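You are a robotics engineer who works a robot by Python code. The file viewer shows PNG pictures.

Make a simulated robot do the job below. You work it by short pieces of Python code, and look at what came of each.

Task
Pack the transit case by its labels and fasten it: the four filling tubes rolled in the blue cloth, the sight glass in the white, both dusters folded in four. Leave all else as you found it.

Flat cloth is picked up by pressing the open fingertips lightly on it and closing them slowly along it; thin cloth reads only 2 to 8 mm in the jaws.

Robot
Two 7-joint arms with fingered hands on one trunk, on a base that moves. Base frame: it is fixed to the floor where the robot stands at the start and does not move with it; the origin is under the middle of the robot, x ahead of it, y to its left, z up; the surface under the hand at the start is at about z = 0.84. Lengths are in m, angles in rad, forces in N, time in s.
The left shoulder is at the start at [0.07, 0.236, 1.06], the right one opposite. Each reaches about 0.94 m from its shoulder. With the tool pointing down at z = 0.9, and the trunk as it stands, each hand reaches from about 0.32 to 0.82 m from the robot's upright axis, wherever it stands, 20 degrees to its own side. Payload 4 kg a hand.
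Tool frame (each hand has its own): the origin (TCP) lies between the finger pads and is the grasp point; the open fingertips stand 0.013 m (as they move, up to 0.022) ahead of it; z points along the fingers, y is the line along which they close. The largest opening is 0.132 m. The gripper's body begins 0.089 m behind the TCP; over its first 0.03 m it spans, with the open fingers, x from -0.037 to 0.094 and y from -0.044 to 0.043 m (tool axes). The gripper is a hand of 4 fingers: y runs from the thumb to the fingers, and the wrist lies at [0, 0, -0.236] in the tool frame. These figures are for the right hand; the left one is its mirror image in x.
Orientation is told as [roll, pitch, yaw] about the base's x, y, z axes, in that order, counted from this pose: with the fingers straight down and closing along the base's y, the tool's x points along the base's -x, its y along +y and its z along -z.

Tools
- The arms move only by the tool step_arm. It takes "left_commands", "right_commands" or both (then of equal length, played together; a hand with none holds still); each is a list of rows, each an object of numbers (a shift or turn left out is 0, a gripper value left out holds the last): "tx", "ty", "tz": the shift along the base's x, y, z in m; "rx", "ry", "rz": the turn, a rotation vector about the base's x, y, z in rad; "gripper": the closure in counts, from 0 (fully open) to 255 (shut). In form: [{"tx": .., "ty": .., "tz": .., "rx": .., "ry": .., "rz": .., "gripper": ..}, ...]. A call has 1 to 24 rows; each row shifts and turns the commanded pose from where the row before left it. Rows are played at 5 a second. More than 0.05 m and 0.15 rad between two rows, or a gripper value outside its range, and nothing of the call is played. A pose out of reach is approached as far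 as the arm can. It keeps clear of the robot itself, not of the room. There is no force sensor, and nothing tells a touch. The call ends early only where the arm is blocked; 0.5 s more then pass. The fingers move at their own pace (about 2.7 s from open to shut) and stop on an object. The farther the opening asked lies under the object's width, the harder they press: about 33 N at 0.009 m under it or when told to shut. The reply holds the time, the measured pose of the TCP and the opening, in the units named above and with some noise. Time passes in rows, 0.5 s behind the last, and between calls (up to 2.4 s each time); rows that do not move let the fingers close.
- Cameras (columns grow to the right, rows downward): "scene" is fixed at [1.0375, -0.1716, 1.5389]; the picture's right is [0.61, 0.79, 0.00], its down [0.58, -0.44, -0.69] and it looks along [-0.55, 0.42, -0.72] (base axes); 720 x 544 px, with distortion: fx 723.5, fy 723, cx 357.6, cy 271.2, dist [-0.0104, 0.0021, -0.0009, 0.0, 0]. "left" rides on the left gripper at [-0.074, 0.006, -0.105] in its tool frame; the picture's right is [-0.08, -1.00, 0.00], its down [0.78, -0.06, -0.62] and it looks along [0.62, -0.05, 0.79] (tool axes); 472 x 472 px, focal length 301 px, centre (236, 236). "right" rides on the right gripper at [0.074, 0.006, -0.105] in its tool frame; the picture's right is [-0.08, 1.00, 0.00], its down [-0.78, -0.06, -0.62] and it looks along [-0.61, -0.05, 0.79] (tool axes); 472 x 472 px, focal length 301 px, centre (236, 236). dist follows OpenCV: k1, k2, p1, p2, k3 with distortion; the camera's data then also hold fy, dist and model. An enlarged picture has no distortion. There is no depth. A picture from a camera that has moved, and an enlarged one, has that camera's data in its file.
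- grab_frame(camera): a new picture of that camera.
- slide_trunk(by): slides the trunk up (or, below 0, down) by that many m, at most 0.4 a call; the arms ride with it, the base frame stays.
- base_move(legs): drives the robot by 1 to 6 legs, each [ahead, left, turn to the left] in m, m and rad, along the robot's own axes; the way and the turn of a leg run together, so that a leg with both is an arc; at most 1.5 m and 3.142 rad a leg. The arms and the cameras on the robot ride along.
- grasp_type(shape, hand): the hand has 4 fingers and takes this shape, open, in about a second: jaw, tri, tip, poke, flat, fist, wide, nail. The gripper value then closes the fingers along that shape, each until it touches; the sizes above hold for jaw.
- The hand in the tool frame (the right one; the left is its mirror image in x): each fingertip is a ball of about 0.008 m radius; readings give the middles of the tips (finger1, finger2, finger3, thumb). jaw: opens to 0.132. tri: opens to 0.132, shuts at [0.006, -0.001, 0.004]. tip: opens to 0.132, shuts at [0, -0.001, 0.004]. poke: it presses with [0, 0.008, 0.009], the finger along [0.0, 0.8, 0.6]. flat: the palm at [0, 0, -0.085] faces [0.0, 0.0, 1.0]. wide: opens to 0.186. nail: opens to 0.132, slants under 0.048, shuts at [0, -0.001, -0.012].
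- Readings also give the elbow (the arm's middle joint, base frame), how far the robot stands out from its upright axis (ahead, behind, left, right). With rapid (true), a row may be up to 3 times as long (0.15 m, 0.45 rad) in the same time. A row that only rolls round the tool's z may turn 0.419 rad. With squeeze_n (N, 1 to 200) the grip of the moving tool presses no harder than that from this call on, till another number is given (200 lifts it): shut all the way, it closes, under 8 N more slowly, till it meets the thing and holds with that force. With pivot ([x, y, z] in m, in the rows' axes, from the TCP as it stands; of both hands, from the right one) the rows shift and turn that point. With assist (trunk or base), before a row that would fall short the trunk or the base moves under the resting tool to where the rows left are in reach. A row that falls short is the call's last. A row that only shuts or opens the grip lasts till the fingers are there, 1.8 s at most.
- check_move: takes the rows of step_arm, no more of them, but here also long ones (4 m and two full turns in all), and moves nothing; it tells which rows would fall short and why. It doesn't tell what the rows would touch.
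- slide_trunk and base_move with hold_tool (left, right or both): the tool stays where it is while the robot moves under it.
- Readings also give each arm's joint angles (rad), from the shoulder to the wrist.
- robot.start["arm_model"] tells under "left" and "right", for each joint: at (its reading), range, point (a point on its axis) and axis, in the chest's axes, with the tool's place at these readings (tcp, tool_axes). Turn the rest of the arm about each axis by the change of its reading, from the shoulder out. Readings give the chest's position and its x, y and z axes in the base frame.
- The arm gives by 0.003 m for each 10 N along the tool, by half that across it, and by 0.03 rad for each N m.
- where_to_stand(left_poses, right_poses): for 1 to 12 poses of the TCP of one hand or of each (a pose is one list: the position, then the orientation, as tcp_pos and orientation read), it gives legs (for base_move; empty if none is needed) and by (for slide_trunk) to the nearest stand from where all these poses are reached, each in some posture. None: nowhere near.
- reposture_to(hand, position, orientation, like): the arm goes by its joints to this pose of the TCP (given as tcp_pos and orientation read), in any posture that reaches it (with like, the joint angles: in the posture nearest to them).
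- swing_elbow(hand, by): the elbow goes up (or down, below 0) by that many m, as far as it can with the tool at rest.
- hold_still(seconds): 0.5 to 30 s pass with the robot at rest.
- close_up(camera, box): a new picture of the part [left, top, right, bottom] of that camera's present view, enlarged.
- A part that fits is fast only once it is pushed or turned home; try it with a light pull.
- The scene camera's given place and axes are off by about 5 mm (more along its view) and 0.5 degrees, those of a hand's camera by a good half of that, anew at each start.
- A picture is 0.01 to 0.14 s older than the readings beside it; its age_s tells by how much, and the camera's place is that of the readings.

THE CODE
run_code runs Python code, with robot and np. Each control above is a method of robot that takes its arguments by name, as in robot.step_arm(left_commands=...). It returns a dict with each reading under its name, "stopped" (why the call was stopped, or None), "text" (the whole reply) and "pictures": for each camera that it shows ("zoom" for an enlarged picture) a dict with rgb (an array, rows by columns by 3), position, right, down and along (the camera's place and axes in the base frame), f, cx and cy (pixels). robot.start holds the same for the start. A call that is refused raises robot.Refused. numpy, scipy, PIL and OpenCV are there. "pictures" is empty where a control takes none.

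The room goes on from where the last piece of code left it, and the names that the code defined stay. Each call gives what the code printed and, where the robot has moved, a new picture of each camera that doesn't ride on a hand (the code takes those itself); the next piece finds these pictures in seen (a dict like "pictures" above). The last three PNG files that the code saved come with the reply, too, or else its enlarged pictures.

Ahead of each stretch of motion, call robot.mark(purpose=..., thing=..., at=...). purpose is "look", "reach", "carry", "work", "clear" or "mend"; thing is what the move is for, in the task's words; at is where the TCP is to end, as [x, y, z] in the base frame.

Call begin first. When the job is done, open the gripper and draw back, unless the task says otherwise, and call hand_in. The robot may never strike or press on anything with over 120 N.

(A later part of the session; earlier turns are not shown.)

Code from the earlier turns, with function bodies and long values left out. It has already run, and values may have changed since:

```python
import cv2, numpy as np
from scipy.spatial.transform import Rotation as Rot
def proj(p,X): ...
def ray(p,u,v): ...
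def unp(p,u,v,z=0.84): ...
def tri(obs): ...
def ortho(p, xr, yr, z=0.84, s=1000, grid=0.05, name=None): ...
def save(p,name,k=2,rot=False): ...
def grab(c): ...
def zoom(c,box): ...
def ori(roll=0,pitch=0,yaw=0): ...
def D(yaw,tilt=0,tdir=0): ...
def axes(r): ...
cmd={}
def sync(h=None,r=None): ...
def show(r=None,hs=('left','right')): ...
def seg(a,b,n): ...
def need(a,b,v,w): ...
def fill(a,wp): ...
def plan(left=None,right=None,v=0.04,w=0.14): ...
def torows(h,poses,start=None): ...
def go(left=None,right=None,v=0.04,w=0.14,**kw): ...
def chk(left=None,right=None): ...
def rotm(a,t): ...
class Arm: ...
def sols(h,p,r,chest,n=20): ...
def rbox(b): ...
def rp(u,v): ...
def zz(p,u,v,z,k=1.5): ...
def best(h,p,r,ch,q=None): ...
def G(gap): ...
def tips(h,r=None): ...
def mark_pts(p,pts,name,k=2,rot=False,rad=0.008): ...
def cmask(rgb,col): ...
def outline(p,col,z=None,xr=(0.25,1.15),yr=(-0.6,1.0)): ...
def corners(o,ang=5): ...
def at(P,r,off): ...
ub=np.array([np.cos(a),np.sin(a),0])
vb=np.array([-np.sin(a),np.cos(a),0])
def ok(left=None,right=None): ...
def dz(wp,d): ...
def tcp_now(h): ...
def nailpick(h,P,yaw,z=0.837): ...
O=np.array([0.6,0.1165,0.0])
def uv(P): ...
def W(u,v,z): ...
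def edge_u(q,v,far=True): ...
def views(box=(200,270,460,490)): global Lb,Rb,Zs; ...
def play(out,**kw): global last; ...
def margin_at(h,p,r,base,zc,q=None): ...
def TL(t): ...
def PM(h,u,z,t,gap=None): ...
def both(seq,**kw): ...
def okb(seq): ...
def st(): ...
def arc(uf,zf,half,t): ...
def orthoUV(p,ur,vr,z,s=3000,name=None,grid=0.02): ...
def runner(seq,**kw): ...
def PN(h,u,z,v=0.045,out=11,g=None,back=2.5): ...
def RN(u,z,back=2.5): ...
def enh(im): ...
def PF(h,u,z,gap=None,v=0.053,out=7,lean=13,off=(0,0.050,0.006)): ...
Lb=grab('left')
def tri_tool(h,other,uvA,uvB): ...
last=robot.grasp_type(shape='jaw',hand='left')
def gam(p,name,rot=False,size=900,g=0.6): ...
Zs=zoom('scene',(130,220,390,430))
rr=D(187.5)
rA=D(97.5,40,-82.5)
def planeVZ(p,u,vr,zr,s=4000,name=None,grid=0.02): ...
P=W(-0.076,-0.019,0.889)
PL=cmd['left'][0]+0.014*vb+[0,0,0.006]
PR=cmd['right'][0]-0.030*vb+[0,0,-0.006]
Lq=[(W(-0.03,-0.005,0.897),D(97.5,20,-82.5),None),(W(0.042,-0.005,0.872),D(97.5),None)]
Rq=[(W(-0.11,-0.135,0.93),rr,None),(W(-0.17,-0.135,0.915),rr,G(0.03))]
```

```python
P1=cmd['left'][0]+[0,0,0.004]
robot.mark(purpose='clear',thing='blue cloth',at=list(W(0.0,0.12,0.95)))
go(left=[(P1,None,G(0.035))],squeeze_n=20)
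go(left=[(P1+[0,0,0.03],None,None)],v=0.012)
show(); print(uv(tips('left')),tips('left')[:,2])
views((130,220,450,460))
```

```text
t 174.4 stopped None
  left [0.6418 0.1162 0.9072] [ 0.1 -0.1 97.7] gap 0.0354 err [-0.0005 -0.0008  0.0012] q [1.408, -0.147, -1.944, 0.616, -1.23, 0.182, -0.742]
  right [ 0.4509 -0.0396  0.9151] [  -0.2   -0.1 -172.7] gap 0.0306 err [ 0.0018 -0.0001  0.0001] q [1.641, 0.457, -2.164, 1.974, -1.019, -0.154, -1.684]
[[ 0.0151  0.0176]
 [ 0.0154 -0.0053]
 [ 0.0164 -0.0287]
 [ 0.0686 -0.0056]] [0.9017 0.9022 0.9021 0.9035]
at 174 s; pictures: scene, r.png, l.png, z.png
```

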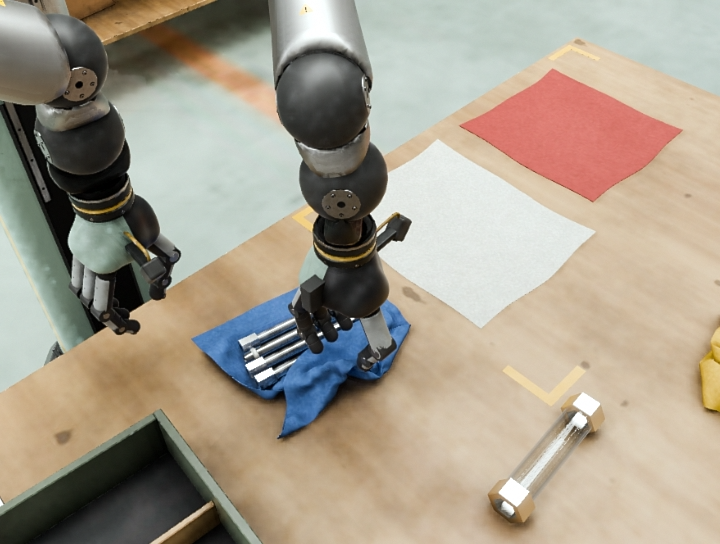

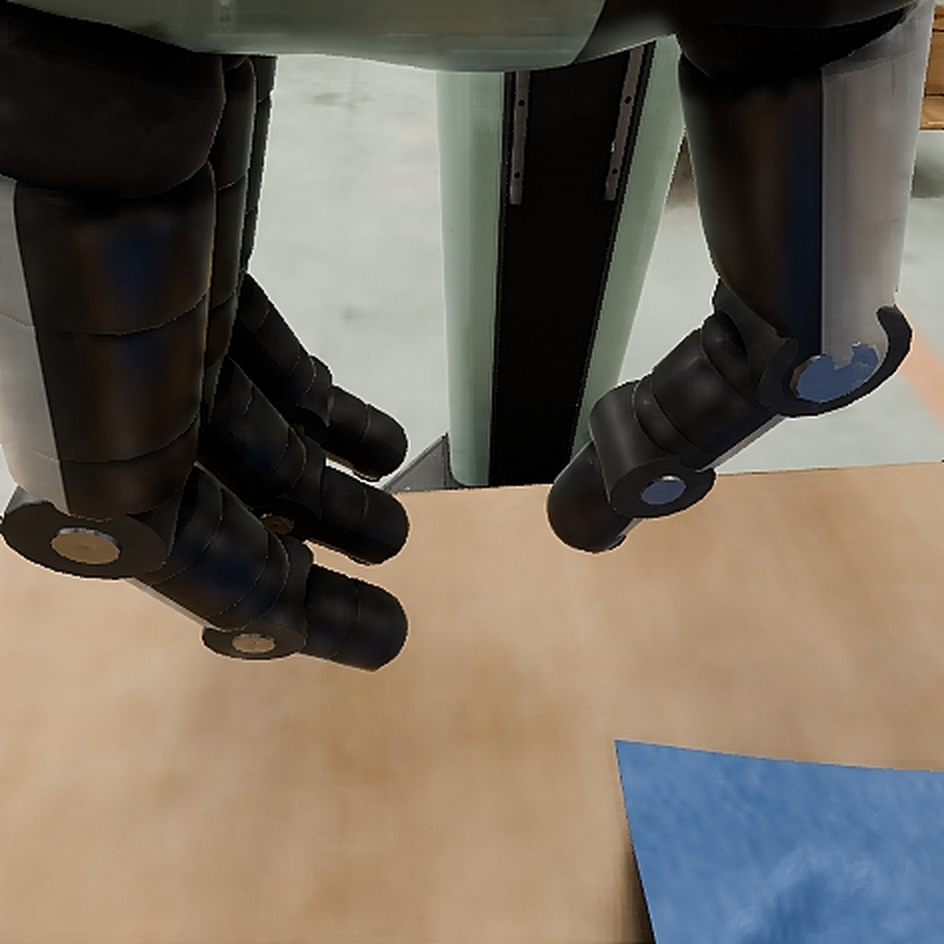

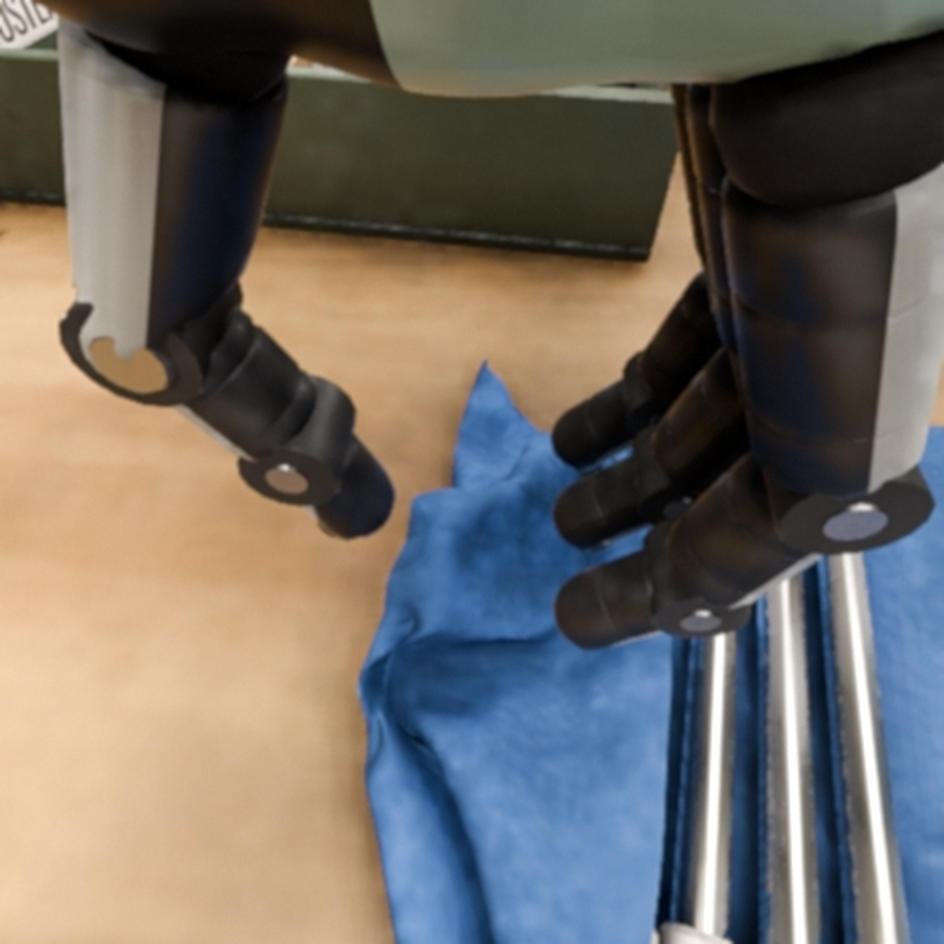

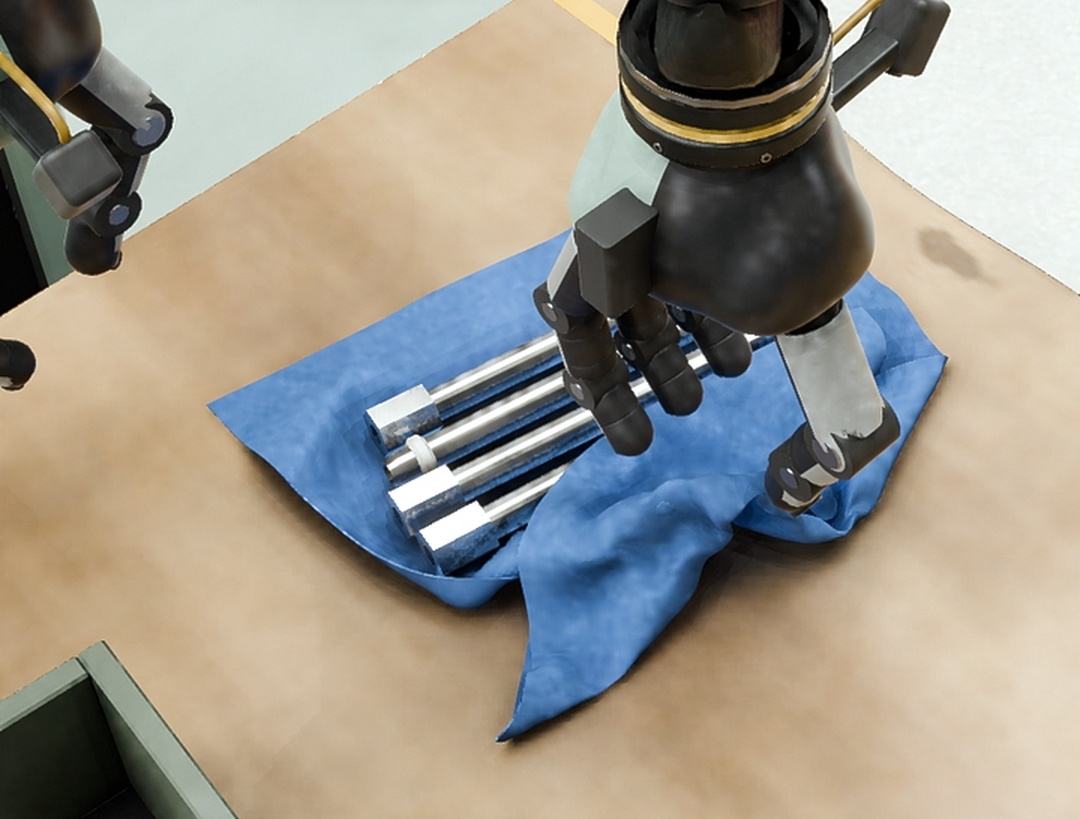

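```python
P=W(0.0,0.15,0.925)
robot.mark(purpose='reach',thing='blue cloth',at=list(P))
go(left=[(P,D(97.5),G(0.03))],v=0.035)
views((160,230,450,460))
orthoUV(Zs,(-0.17,0.1),(-0.19,0.17),0.843,name='z.png'); gam(Zs,'r.png',size=1100,g=0.75)
```

```text
at 177 s; pictures: scene, l.png, z.png, r.png
```

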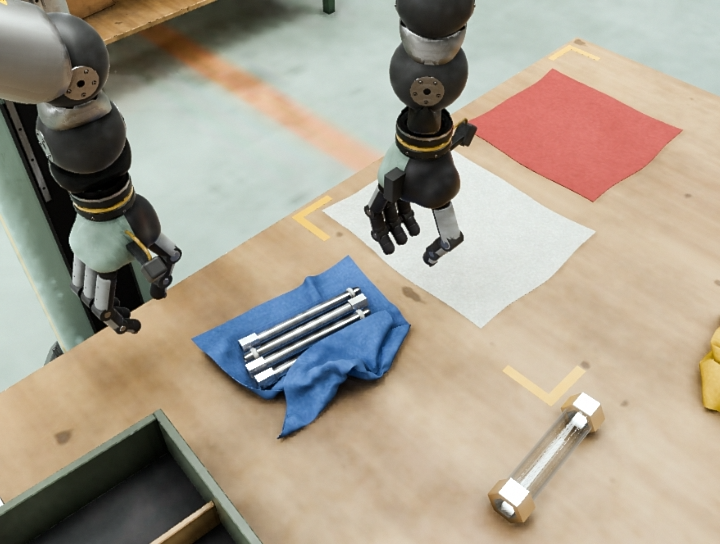

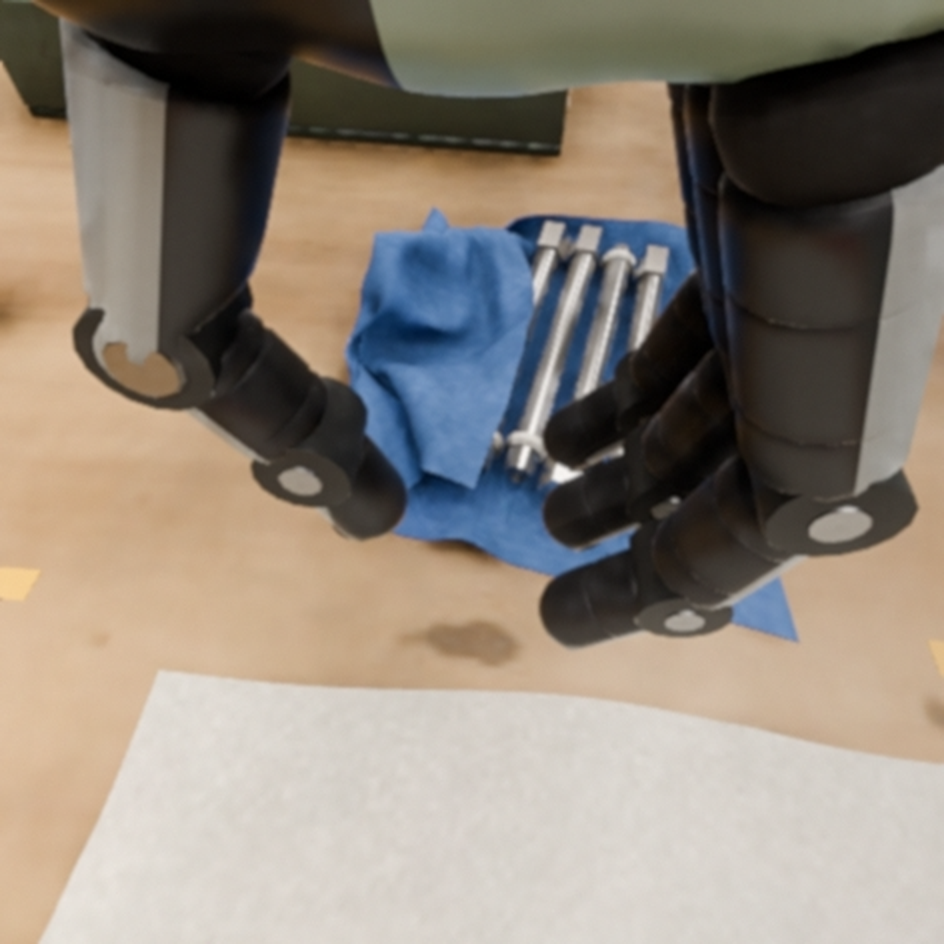

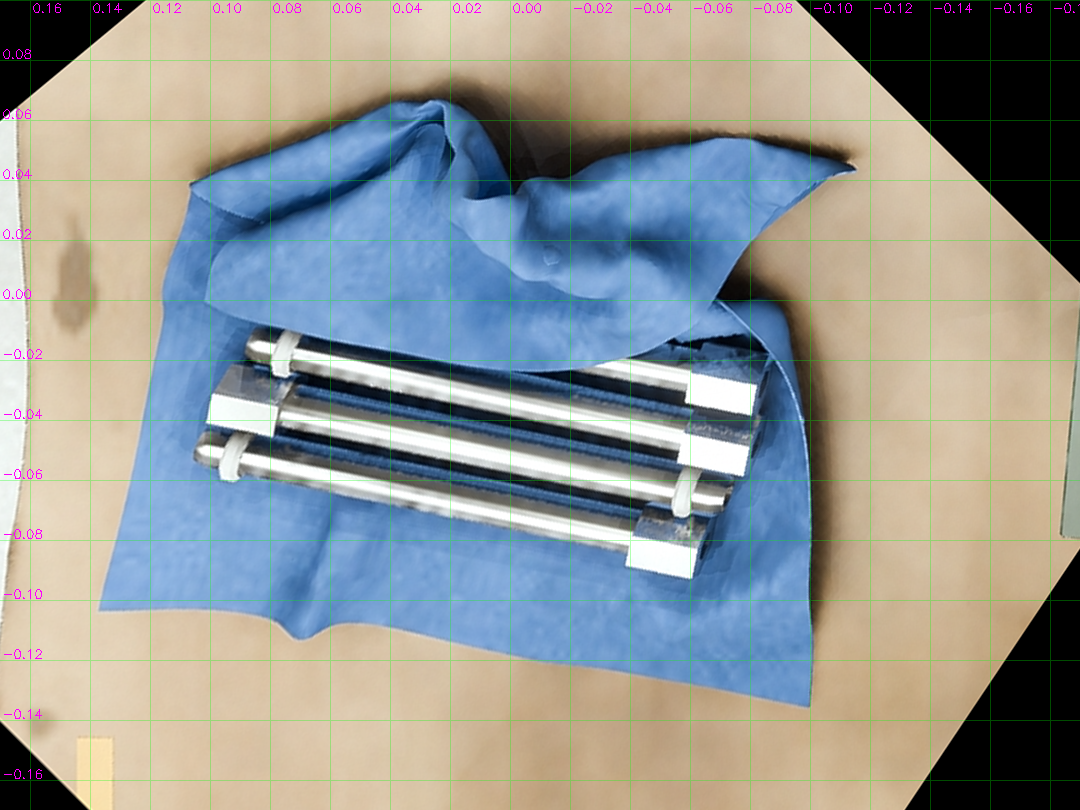

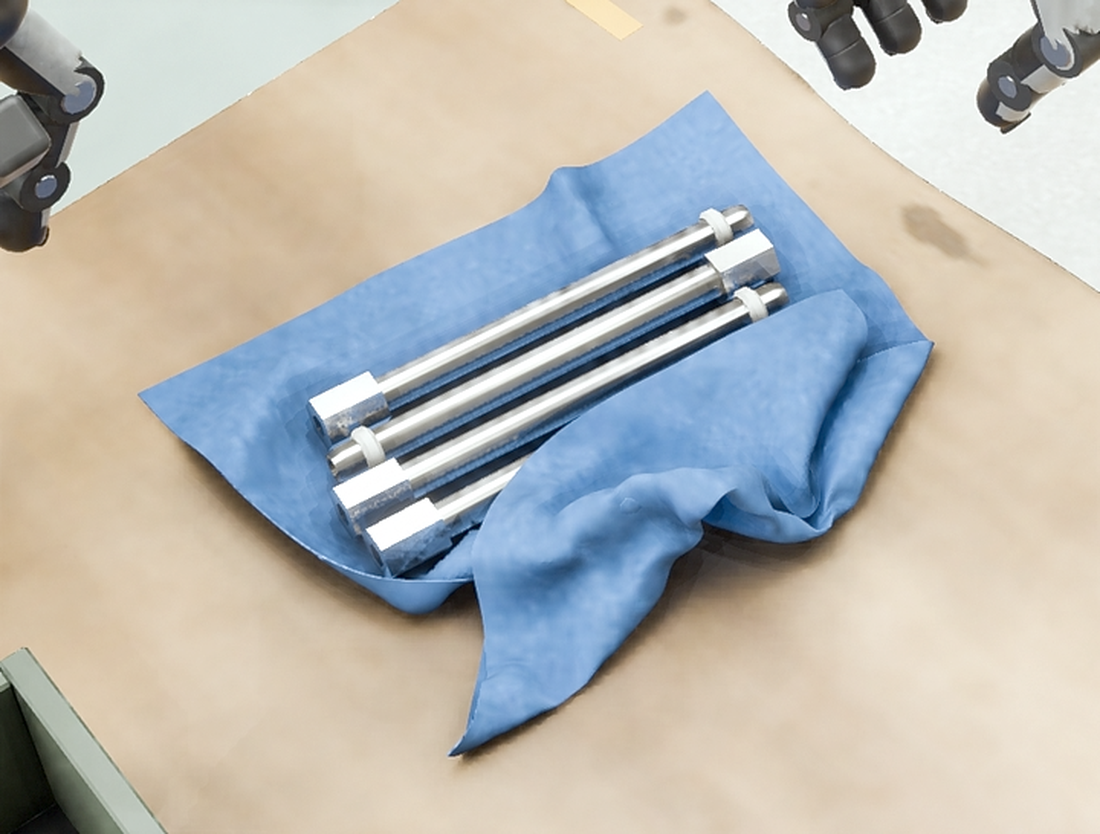

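```python
Za=zoom('left',rbox((370,380,610,620))); gam(Za,'a.png',True,size=944,g=0.8)
Zb=zoom('scene',(345,285,425,365)); gam(Zb,'b.png',size=944,g=0.8)
print(Za['rgb'].shape,Zb['rgb'].shape)
Zc=zoom('scene',(240,360,330,450)); gam(Zc,'c.png',size=944,g=0.8); print(Zc['rgb'].shape)
```

```text
(472, 472, 3) (546, 720, 3)
(546, 720, 3)
at 177 s; pictures: a.png, b.png, c.png
```

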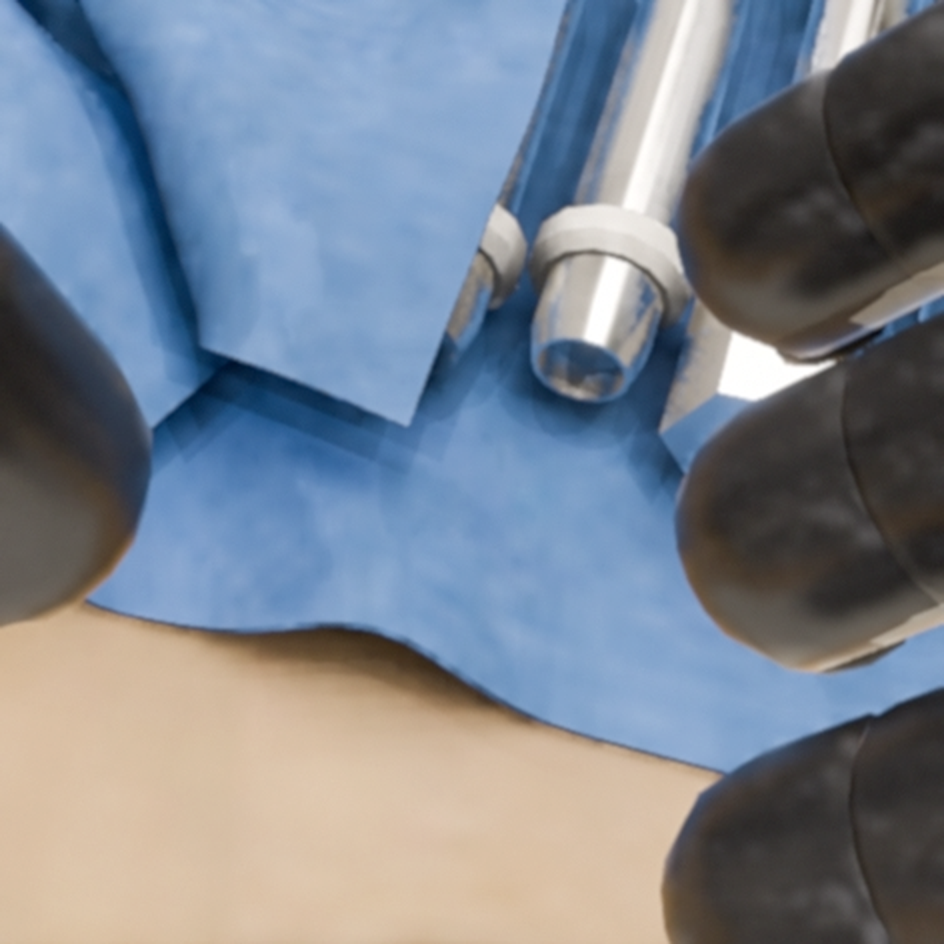

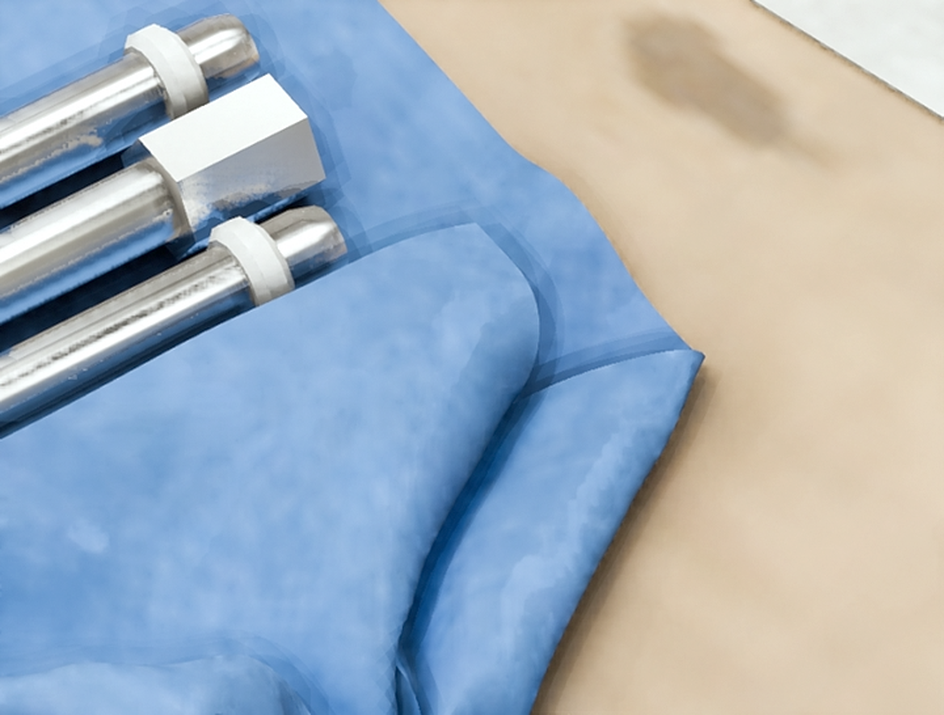

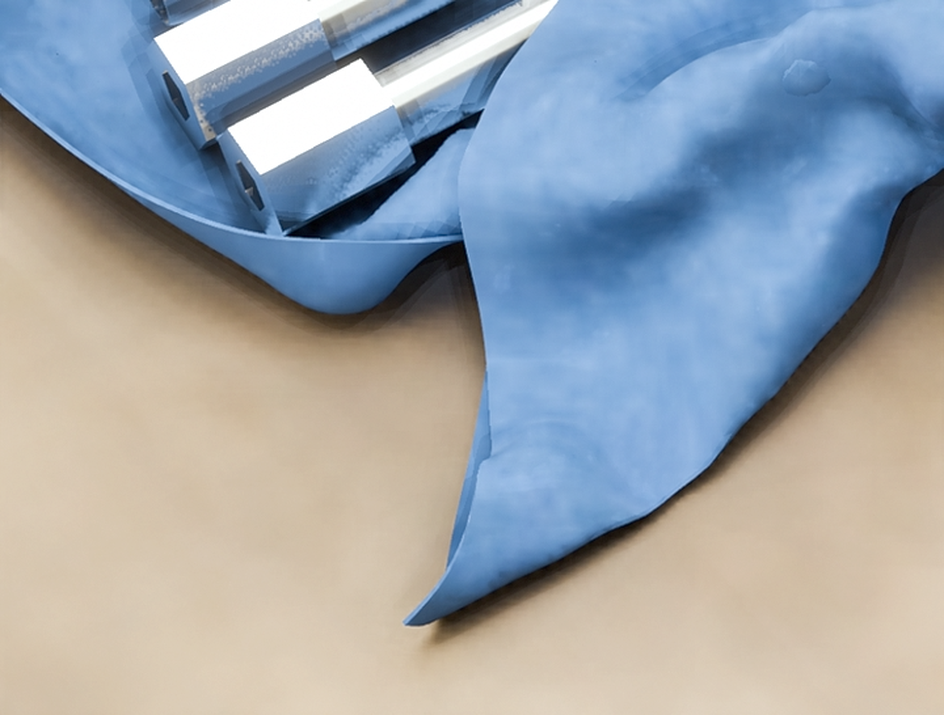

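```python
k=944/720
def T(obs):
    X,e=tri(obs); print(X.round(4),uv(X).round(4),np.round(e,4)); return X
cLf=T([(Za,*rp(408,427)),(Zb,477/k,223/k)])
T([(Za,*rp(200,345)),(Zb,537/k,320/k)])
T([(Za,*rp(578,370)),(Zb,335/k,235/k)])
cRf=T([(Lb,*rp(436,207)),(Zc,403/k,624/k)])
k2=1100/720
T([(Lb,*rp(375,234)),(Zs,703/k2,525/k2)])
print(uv(unp(Zc,403/k,624/k,0.841)),uv(unp(Zc,650/k,512/k,0.841)),uv(unp(Zc,487/k,370/k,0.85)))
```

```text
[0.5942 0.2112 0.8544] [0.0066 0.0947] [0.0004 0.0004]
[0.6145 0.2064 0.856 ] [0.0262 0.0872] [0.0013 0.0013]
[0.5803 0.1971 0.849 ] [-0.009   0.0825] [0.0004 0.0004]
[0.6605 0.0066 0.8468] [ 0.0456 -0.1169] [0.0008 0.0008]
[0.662  0.1022 0.8844] [ 0.0596 -0.0222] [0.0013 0.0013]
[ 0.0418 -0.1151] [ 0.0526 -0.0792] [ 0.0238 -0.0834]
at 177 s; pictures: none, as the robot has not moved
```

```python
print(last['robot x, y, heading'],last['chest position'],last['trunk travel left (down, up)'],last['stands out'])
O_old,ub_old,vb_old=O.copy(),ub.copy(),vb.copy()
W0=lambda u,v,z: O_old+u*ub_old+v*vb_old+[0,0,z]
O=W0(-0.119,0.018,0); a=np.radians(-1.5); ub=np.array([np.cos(a),np.sin(a),0]); vb=np.array([-np.sin(a),np.cos(a),0])
print(O, uv(cLf), uv(cRf))
poses=[('right',W(0.285,-0.108,0.86),D(88.5)),('left',W(0.285,0.095,0.86),D(-1.5)),('right',W(0.29,-0.108,0.853),D(178.5)),
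       ('right',W(0.008,-0.108,0.853),D(178.5)),('left',W(0.008,0.108,0.853),D(-1.5)),('right',W(0.06,-0.108,0.92),D(178.5))]
for base in [(0.014,0.033,0.128),(0.08,0.08,0),(0.10,0.08,0),(0.12,0.08,0)]:
  for zc in (1.375,1.33,1.29):
    print(base,zc,[ (round(margin_at(h,p,r,base,zc)[1],2), round(margin_at(h,p,r,base,zc)[0][3],1)) for h,p,r in poses])
```

```text
[0.0139, 0.0329, 0.128] [0.02, 0.0327, 1.3733] [-0.854, 0.086] [0.66, 0.288, 0.426, 0.443]
[0.4797 0.1188 0.    ] [0.1121 0.0954] [ 0.1837 -0.1074]
(0.014, 0.033, 0.128) 1.375 [(np.float64(-0.06), np.float64(0.3)), (np.float64(-0.11), np.float64(0.6)), (np.float64(-0.08), np.float64(0.6)), (np.float64(0.35), np.float64(1.6)), (np.float64(0.4), np.float64(1.5)), (np.float64(0.32), np.float64(1.6))]
(0.014, 0.033, 0.128) 1.33 [(np.float64(-0.04), np.float64(0.3)), (np.float64(-0.1), np.float64(0.6)), (np.float64(-0.06), np.float64(0.6)), (np.float64(0.32), np.float64(1.7)), (np.float64(0.36), np.float64(1.6)), (np.float64(0.31), np.float64(1.6))]
(0.014, 0.033, 0.128) 1.29 [(np.float64(-0.04), np.float64(0.3)), (np.float64(-0.09), np.float64(0.6)), (np.float64(-0.05), np.float64(0.6)), (np.float64(0.31), np.float64(1.8)), (np.float64(0.33), np.float64(1.7)), (np.float64(0.3), np.float64(1.7))]
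(0.08, 0.08, 0) 1.375 [(np.float64(-0.01), np.float64(0.3)), (np.float64(-0.01), np.float64(0.4)), (np.float64(-0.03), np.float64(0.6)), (np.float64(0.33), np.float64(1.8)), (np.float64(0.35), np.float64(1.8)), (np.float64(0.32), np.float64(1.8))]
(0.08, 0.08, 0) 1.33 [(np.float64(0.02), np.float64(0.4)), (np.float64(0.11), np.float64(0.5)), (np.float64(-0.0), np.float64(0.4)), (np.float64(0.32), np.float64(1.9)), (np.float64(0.31), np.float64(2.0)), (np.float64(0.31), np.float64(1.8))]
(0.08, 0.08, 0) 1.29 [(np.float64(0.21), np.float64(0.5)), (np.float64(0.24), np.float64(0.6)), (np.float64(0.06), np.float64(0.5)), (np.float64(0.31), np.float64(2.0)), (np.float64(0.29), np.float64(2.0)), (np.float64(0.31), np.float64(1.9))]
(0.1, 0.08, 0) 1.375 [(np.float64(0.12), np.float64(0.4)), (np.float64(0.22), np.float64(0.5)), (np.float64(0.0), np.float64(0.3)), (np.float64(0.33), np.float64(1.8)), (np.float64(0.34), np.float64(1.9)), (np.float64(0.32), np.float64(1.8))]
(0.1, 0.08, 0) 1.33 [(np.float64(0.29), np.float64(0.5)), (np.float64(0.38), np.float64(0.7)), (np.float64(0.23), np.float64(0.5)), (np.float64(0.31), np.float64(1.9)), (np.float64(0.31), np.float64(2.0)), (np.float64(0.31), np.float64(1.9))]
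(0.1, 0.08, 0) 1.29 [(np.float64(0.23), np.float64(0.6)), (np.float64(0.37), np.float64(0.8)), (np.float64(0.33), np.float64(0.6)), (np.float64(0.31), np.float64(2.0)), (np.float64(0.29), np.float64(2.1)), (np.float64(0.31), np.float64(2.0))]
(0.12, 0.08, 0) 1.375 [(np.float64(0.29), np.float64(0.5)), (np.float64(0.41), np.float64(0.7)), (np.float64(0.29), np.float64(0.5)), (np.float64(0.32), np.float64(1.9)), (np.float64(0.33), np.float64(2.0)), (np.float64(0.31), np.float64(1.9))]
(0.12, 0.08, 0) 1.33 [(np.float64(0.25), np.float64(0.7)), (np.float64(0.39), np.float64(0.9)), (np.float64(0.37), np.float64(0.7)), (np.float64(0.3), np.float64(2.0)), (np.float64(0.3), np.float64(2.1)), (np.float64(0.31), np.float64(2.0))]
(0.12, 0.08, 0) 1.29 [(np.float64(0.24), np.float64(0.8)), (np.float64(0.35), np.float64(1.0)), (np.float64(0.34), np.float64(0.8)), (np.float64(0.3), np.float64(2.1)), (np.float64(0.28), np.float64(2.2)), (np.float64(0.31), np.float64(2.0))]
at 177 s; pictures: none, as the robot has not moved
```

```python
Zs=zoom('scene',(220,260,420,450))
orthoUV(Zs,(0.02,0.22),(-0.14,0.14),0.849,s=4000,name='a.png',grid=0.01)
orthoUV(grab('left'),(0.02,0.22),(-0.14,0.14),0.856,s=4000,name='b.png',grid=0.01)
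print(uv(unp(Za,*rp(505,250),0.853)),uv(unp(Za,*rp(610,240),0.855)),uv(unp(Za,*rp(455,340),0.849)))
```

```text
[0.1084 0.0712] [0.0984 0.0693] [0.1114 0.0804]
at 177 s; pictures: a.png, b.png
```

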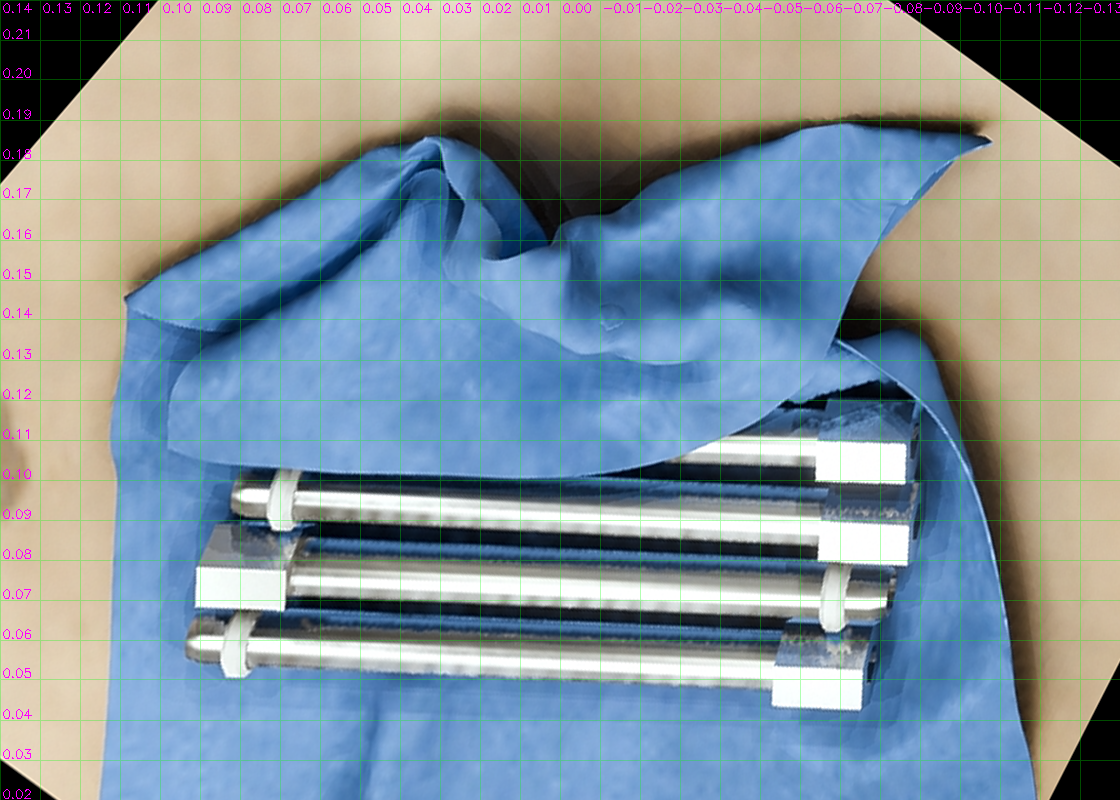

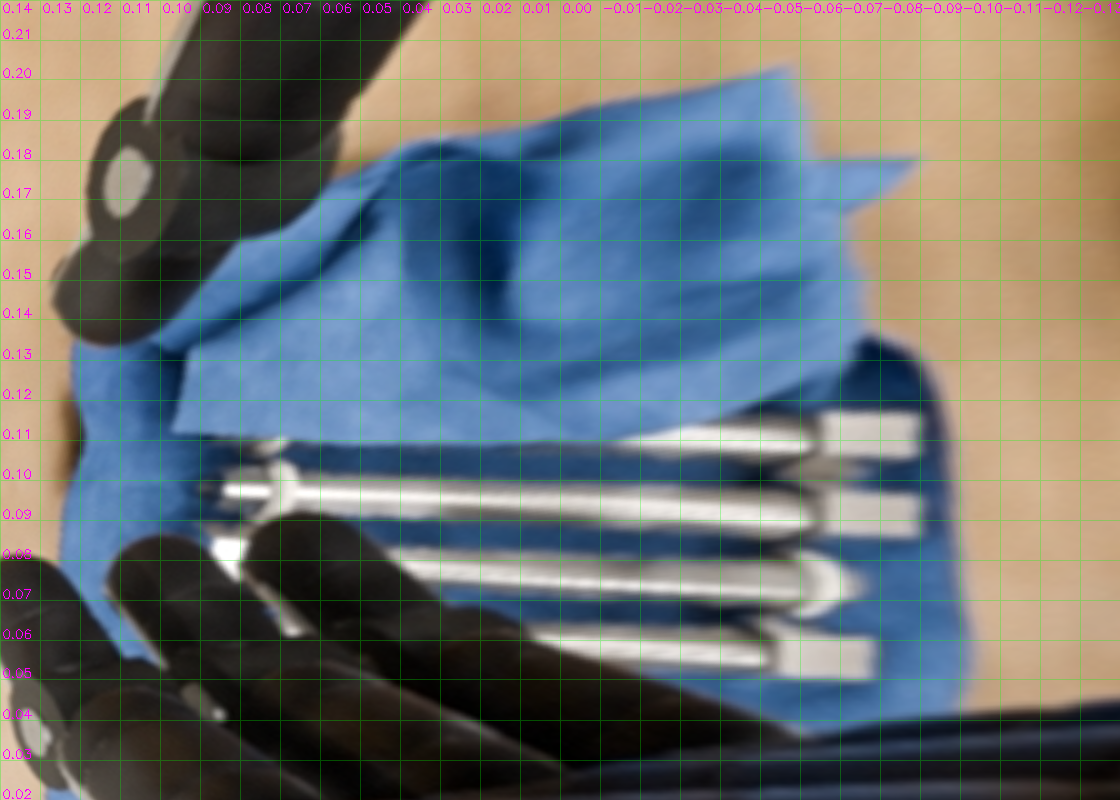

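```python
b0=np.array(last['robot x, y, heading']); b1=np.array([0.13,0.08,0.0])
def leg(b0,b1):
    d=Rot.from_euler('z',-b0[2]).apply([b1[0]-b0[0],b1[1]-b0[1],0]); return [float(d[0]),float(d[1]),float(b1[2]-b0[2])]
def preride(P,r,b0,b1):
    R01=Rot.from_euler('z',b0[2]-b1[2]); return R01.apply(np.array(P)-[b1[0],b1[1],0])+[b0[0],b0[1],0], R01*r
hR=W(0.177,-0.087,0.925); pR,rR=preride(hR,D(88.5),b0,b1)
hL=W(0.135,0.10,0.925); pL,rL=preride(hL,D(108.5),b0,b1)
print(pR,pL,leg(b0,b1))
print(ok([(pL,rL,G(0.018))],[(pR,rR,G(0.028))]))
robot.mark(purpose='reach',thing='blue cloth',at=list(hR))
go(left=[(pL,rL,G(0.018))],right=[(pR,rR,G(0.028))],v=0.03,w=0.14)
last=robot.base_move(legs=[leg(b0,b1)]); sync()
print(last['robot x, y, heading']); show()
views((160,230,450,460))
```

```text
[0.5407 0.0475 0.925 ] [0.4799 0.2292 0.925 ] [0.12116255748527847, 0.031894429978079154, -0.128]
True
[0.139, 0.0745, 0.005]
t 181.1 stopped None
  left [0.6264 0.2093 0.9275] [ -0.6   0.1 108.7] gap 0.0193 err [0. 0. 0.] q [1.464, 0.525, -1.852, 1.758, -1.255, -0.162, -0.028]
  right [0.6631 0.0242 0.9273] [-0.3 -0.1 88.4] gap 0.0293 err [0. 0. 0.] q [1.496, 0.255, -1.892, 1.497, -1.223, -0.056, -0.293]
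at 181 s; pictures: scene, r.png, l.png, z.png
```

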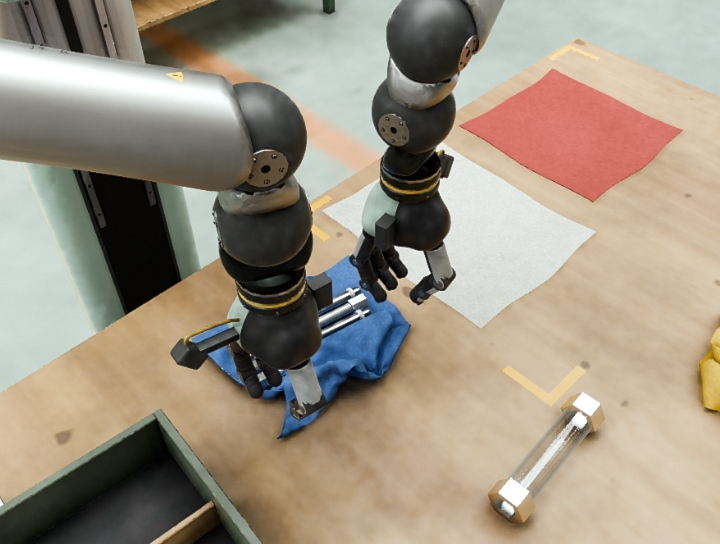

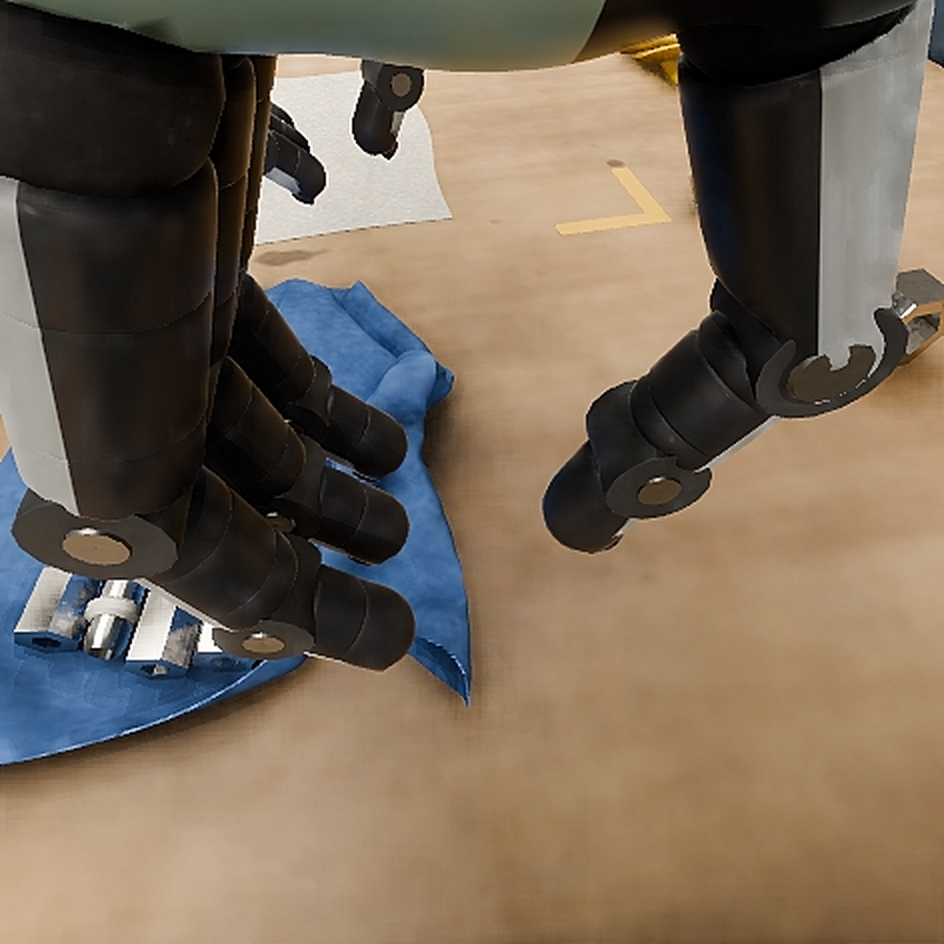

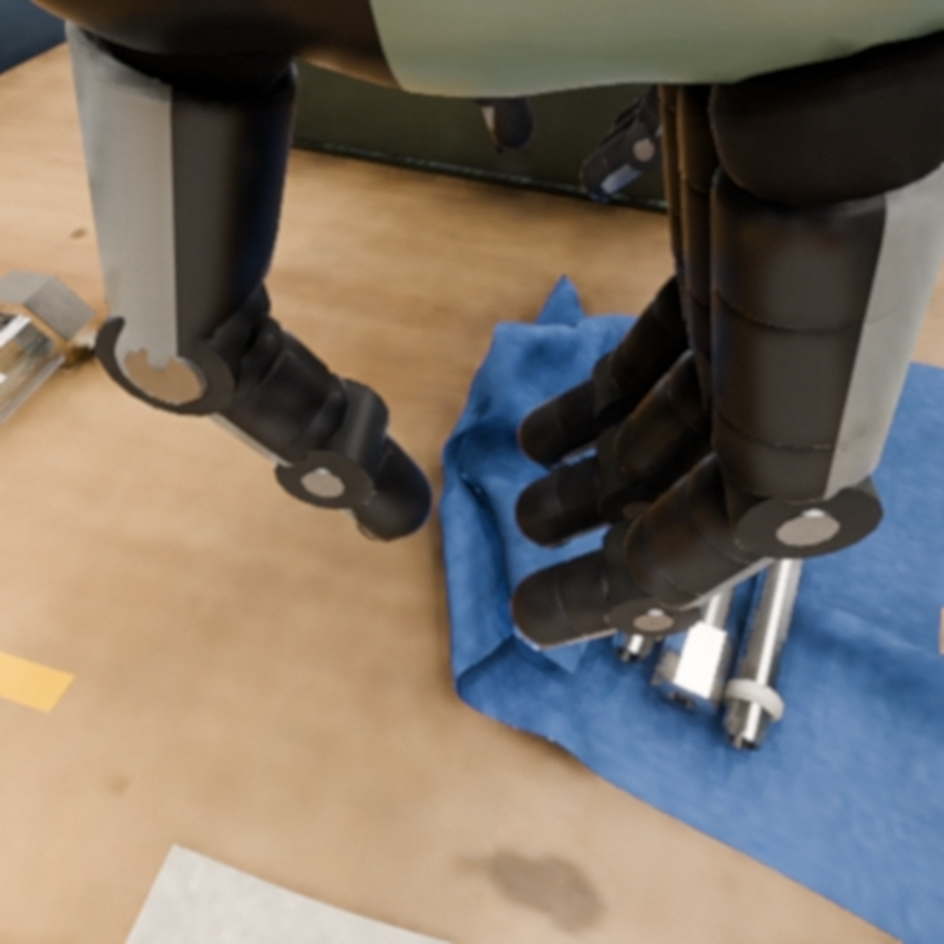

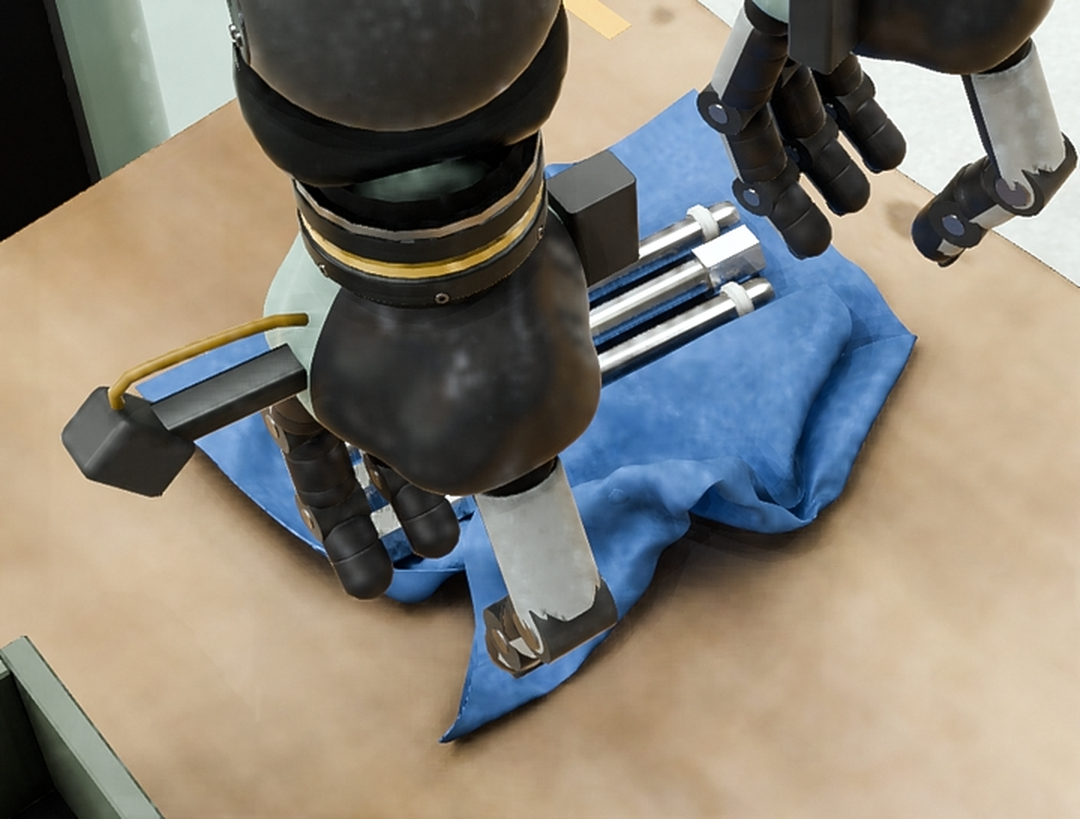

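```python
def FOg(g): return [0,g/2+0.008,0.005]
rl=D(108.5,-14,18.5); rr=D(88.5)
F=W(0.1175,0.067,0.8650)
l0=at(F,rl,FOg(0.019)); l1=at(F,rl,FOg(0.002))
r0=W(0.176,-0.086,0.8525); r1=r0.copy()
print(uv(l0+axes(rl)@np.array([0,-0.0195,0.004])),(l0+axes(rl)@np.array([0,-0.0195,0.004]))[2])
def pinch(Ls,Rs,n=8,sq=15):
    # Ls/Rs: (end pos, rot) or None; close over n rows
    out={}
    for h,s in (('left',Ls),('right',Rs)):
        if s is not None: out[h]=seg(cmd[h],[np.array(s[0]),s[1],255.],n)+[[np.array(s[0]),s[1],255.]]*2
    return play(out,squeeze_n=sq)
robot.mark(purpose='reach',thing='blue cloth',at=list(l0))
go(left=[(l0+[0,0,0.015],rl,None),(l0,rl,None)],right=[(r0+[0,0,0.015],rr,None),(r0,rr,None)],v=[0.025,0.008],squeeze_n=15)
show(); print(uv(tips('left')),tips('left')[:,2])
pinch((l1,rl),(r1,rr),n=6)
show(); print(uv(tips('left')),tips('left')[:,2])
views((160,230,450,460))
```

```text
[0.1515 0.0794] 0.8570191855890883
t 182.7 stopped None
  left [0.6168 0.1895 0.8642] [ 14.1  -0.1 108.6] gap 0.0193 err [ 0.0007  0.001  -0.0014] q [1.339, 0.401, -1.864, 1.407, -1.215, 0.087, -0.243]
  right [0.6554 0.0289 0.854 ] [ 0.1 -0.1 88.5] gap 0.0293 err [0.002  0.0007 0.0015] q [1.37, 0.204, -1.95, 1.368, -1.121, -0.112, -0.363]
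[[0.1111 0.0899]
 [0.1186 0.0685]
 [0.1257 0.0467]
 [0.1518 0.0802]] [0.8632 0.8636 0.8629 0.8566]
t 184.9 stopped None
  left [0.6102 0.1876 0.8659] [ 14.1  -0.1 108.6] gap 0.0 err [ 0.0019  0.0017 -0.0018] q [1.335, 0.412, -1.859, 1.442, -1.216, 0.072, -0.22]
  right [0.6572 0.0283 0.854 ] [ 0.1 -0.1 88.4] gap 0.006 err [0.0038 0.0001 0.0015] q [1.368, 0.204, -1.95, 1.372, -1.121, -0.115, -0.36]
[[0.1189 0.0924]
 [0.1203 0.0691]
 [0.1338 0.0497]
 [0.1328 0.0742]] [0.8623 0.8609 0.862  0.861 ]
at 186 s; pictures: scene, r.png, l.png, z.png
```

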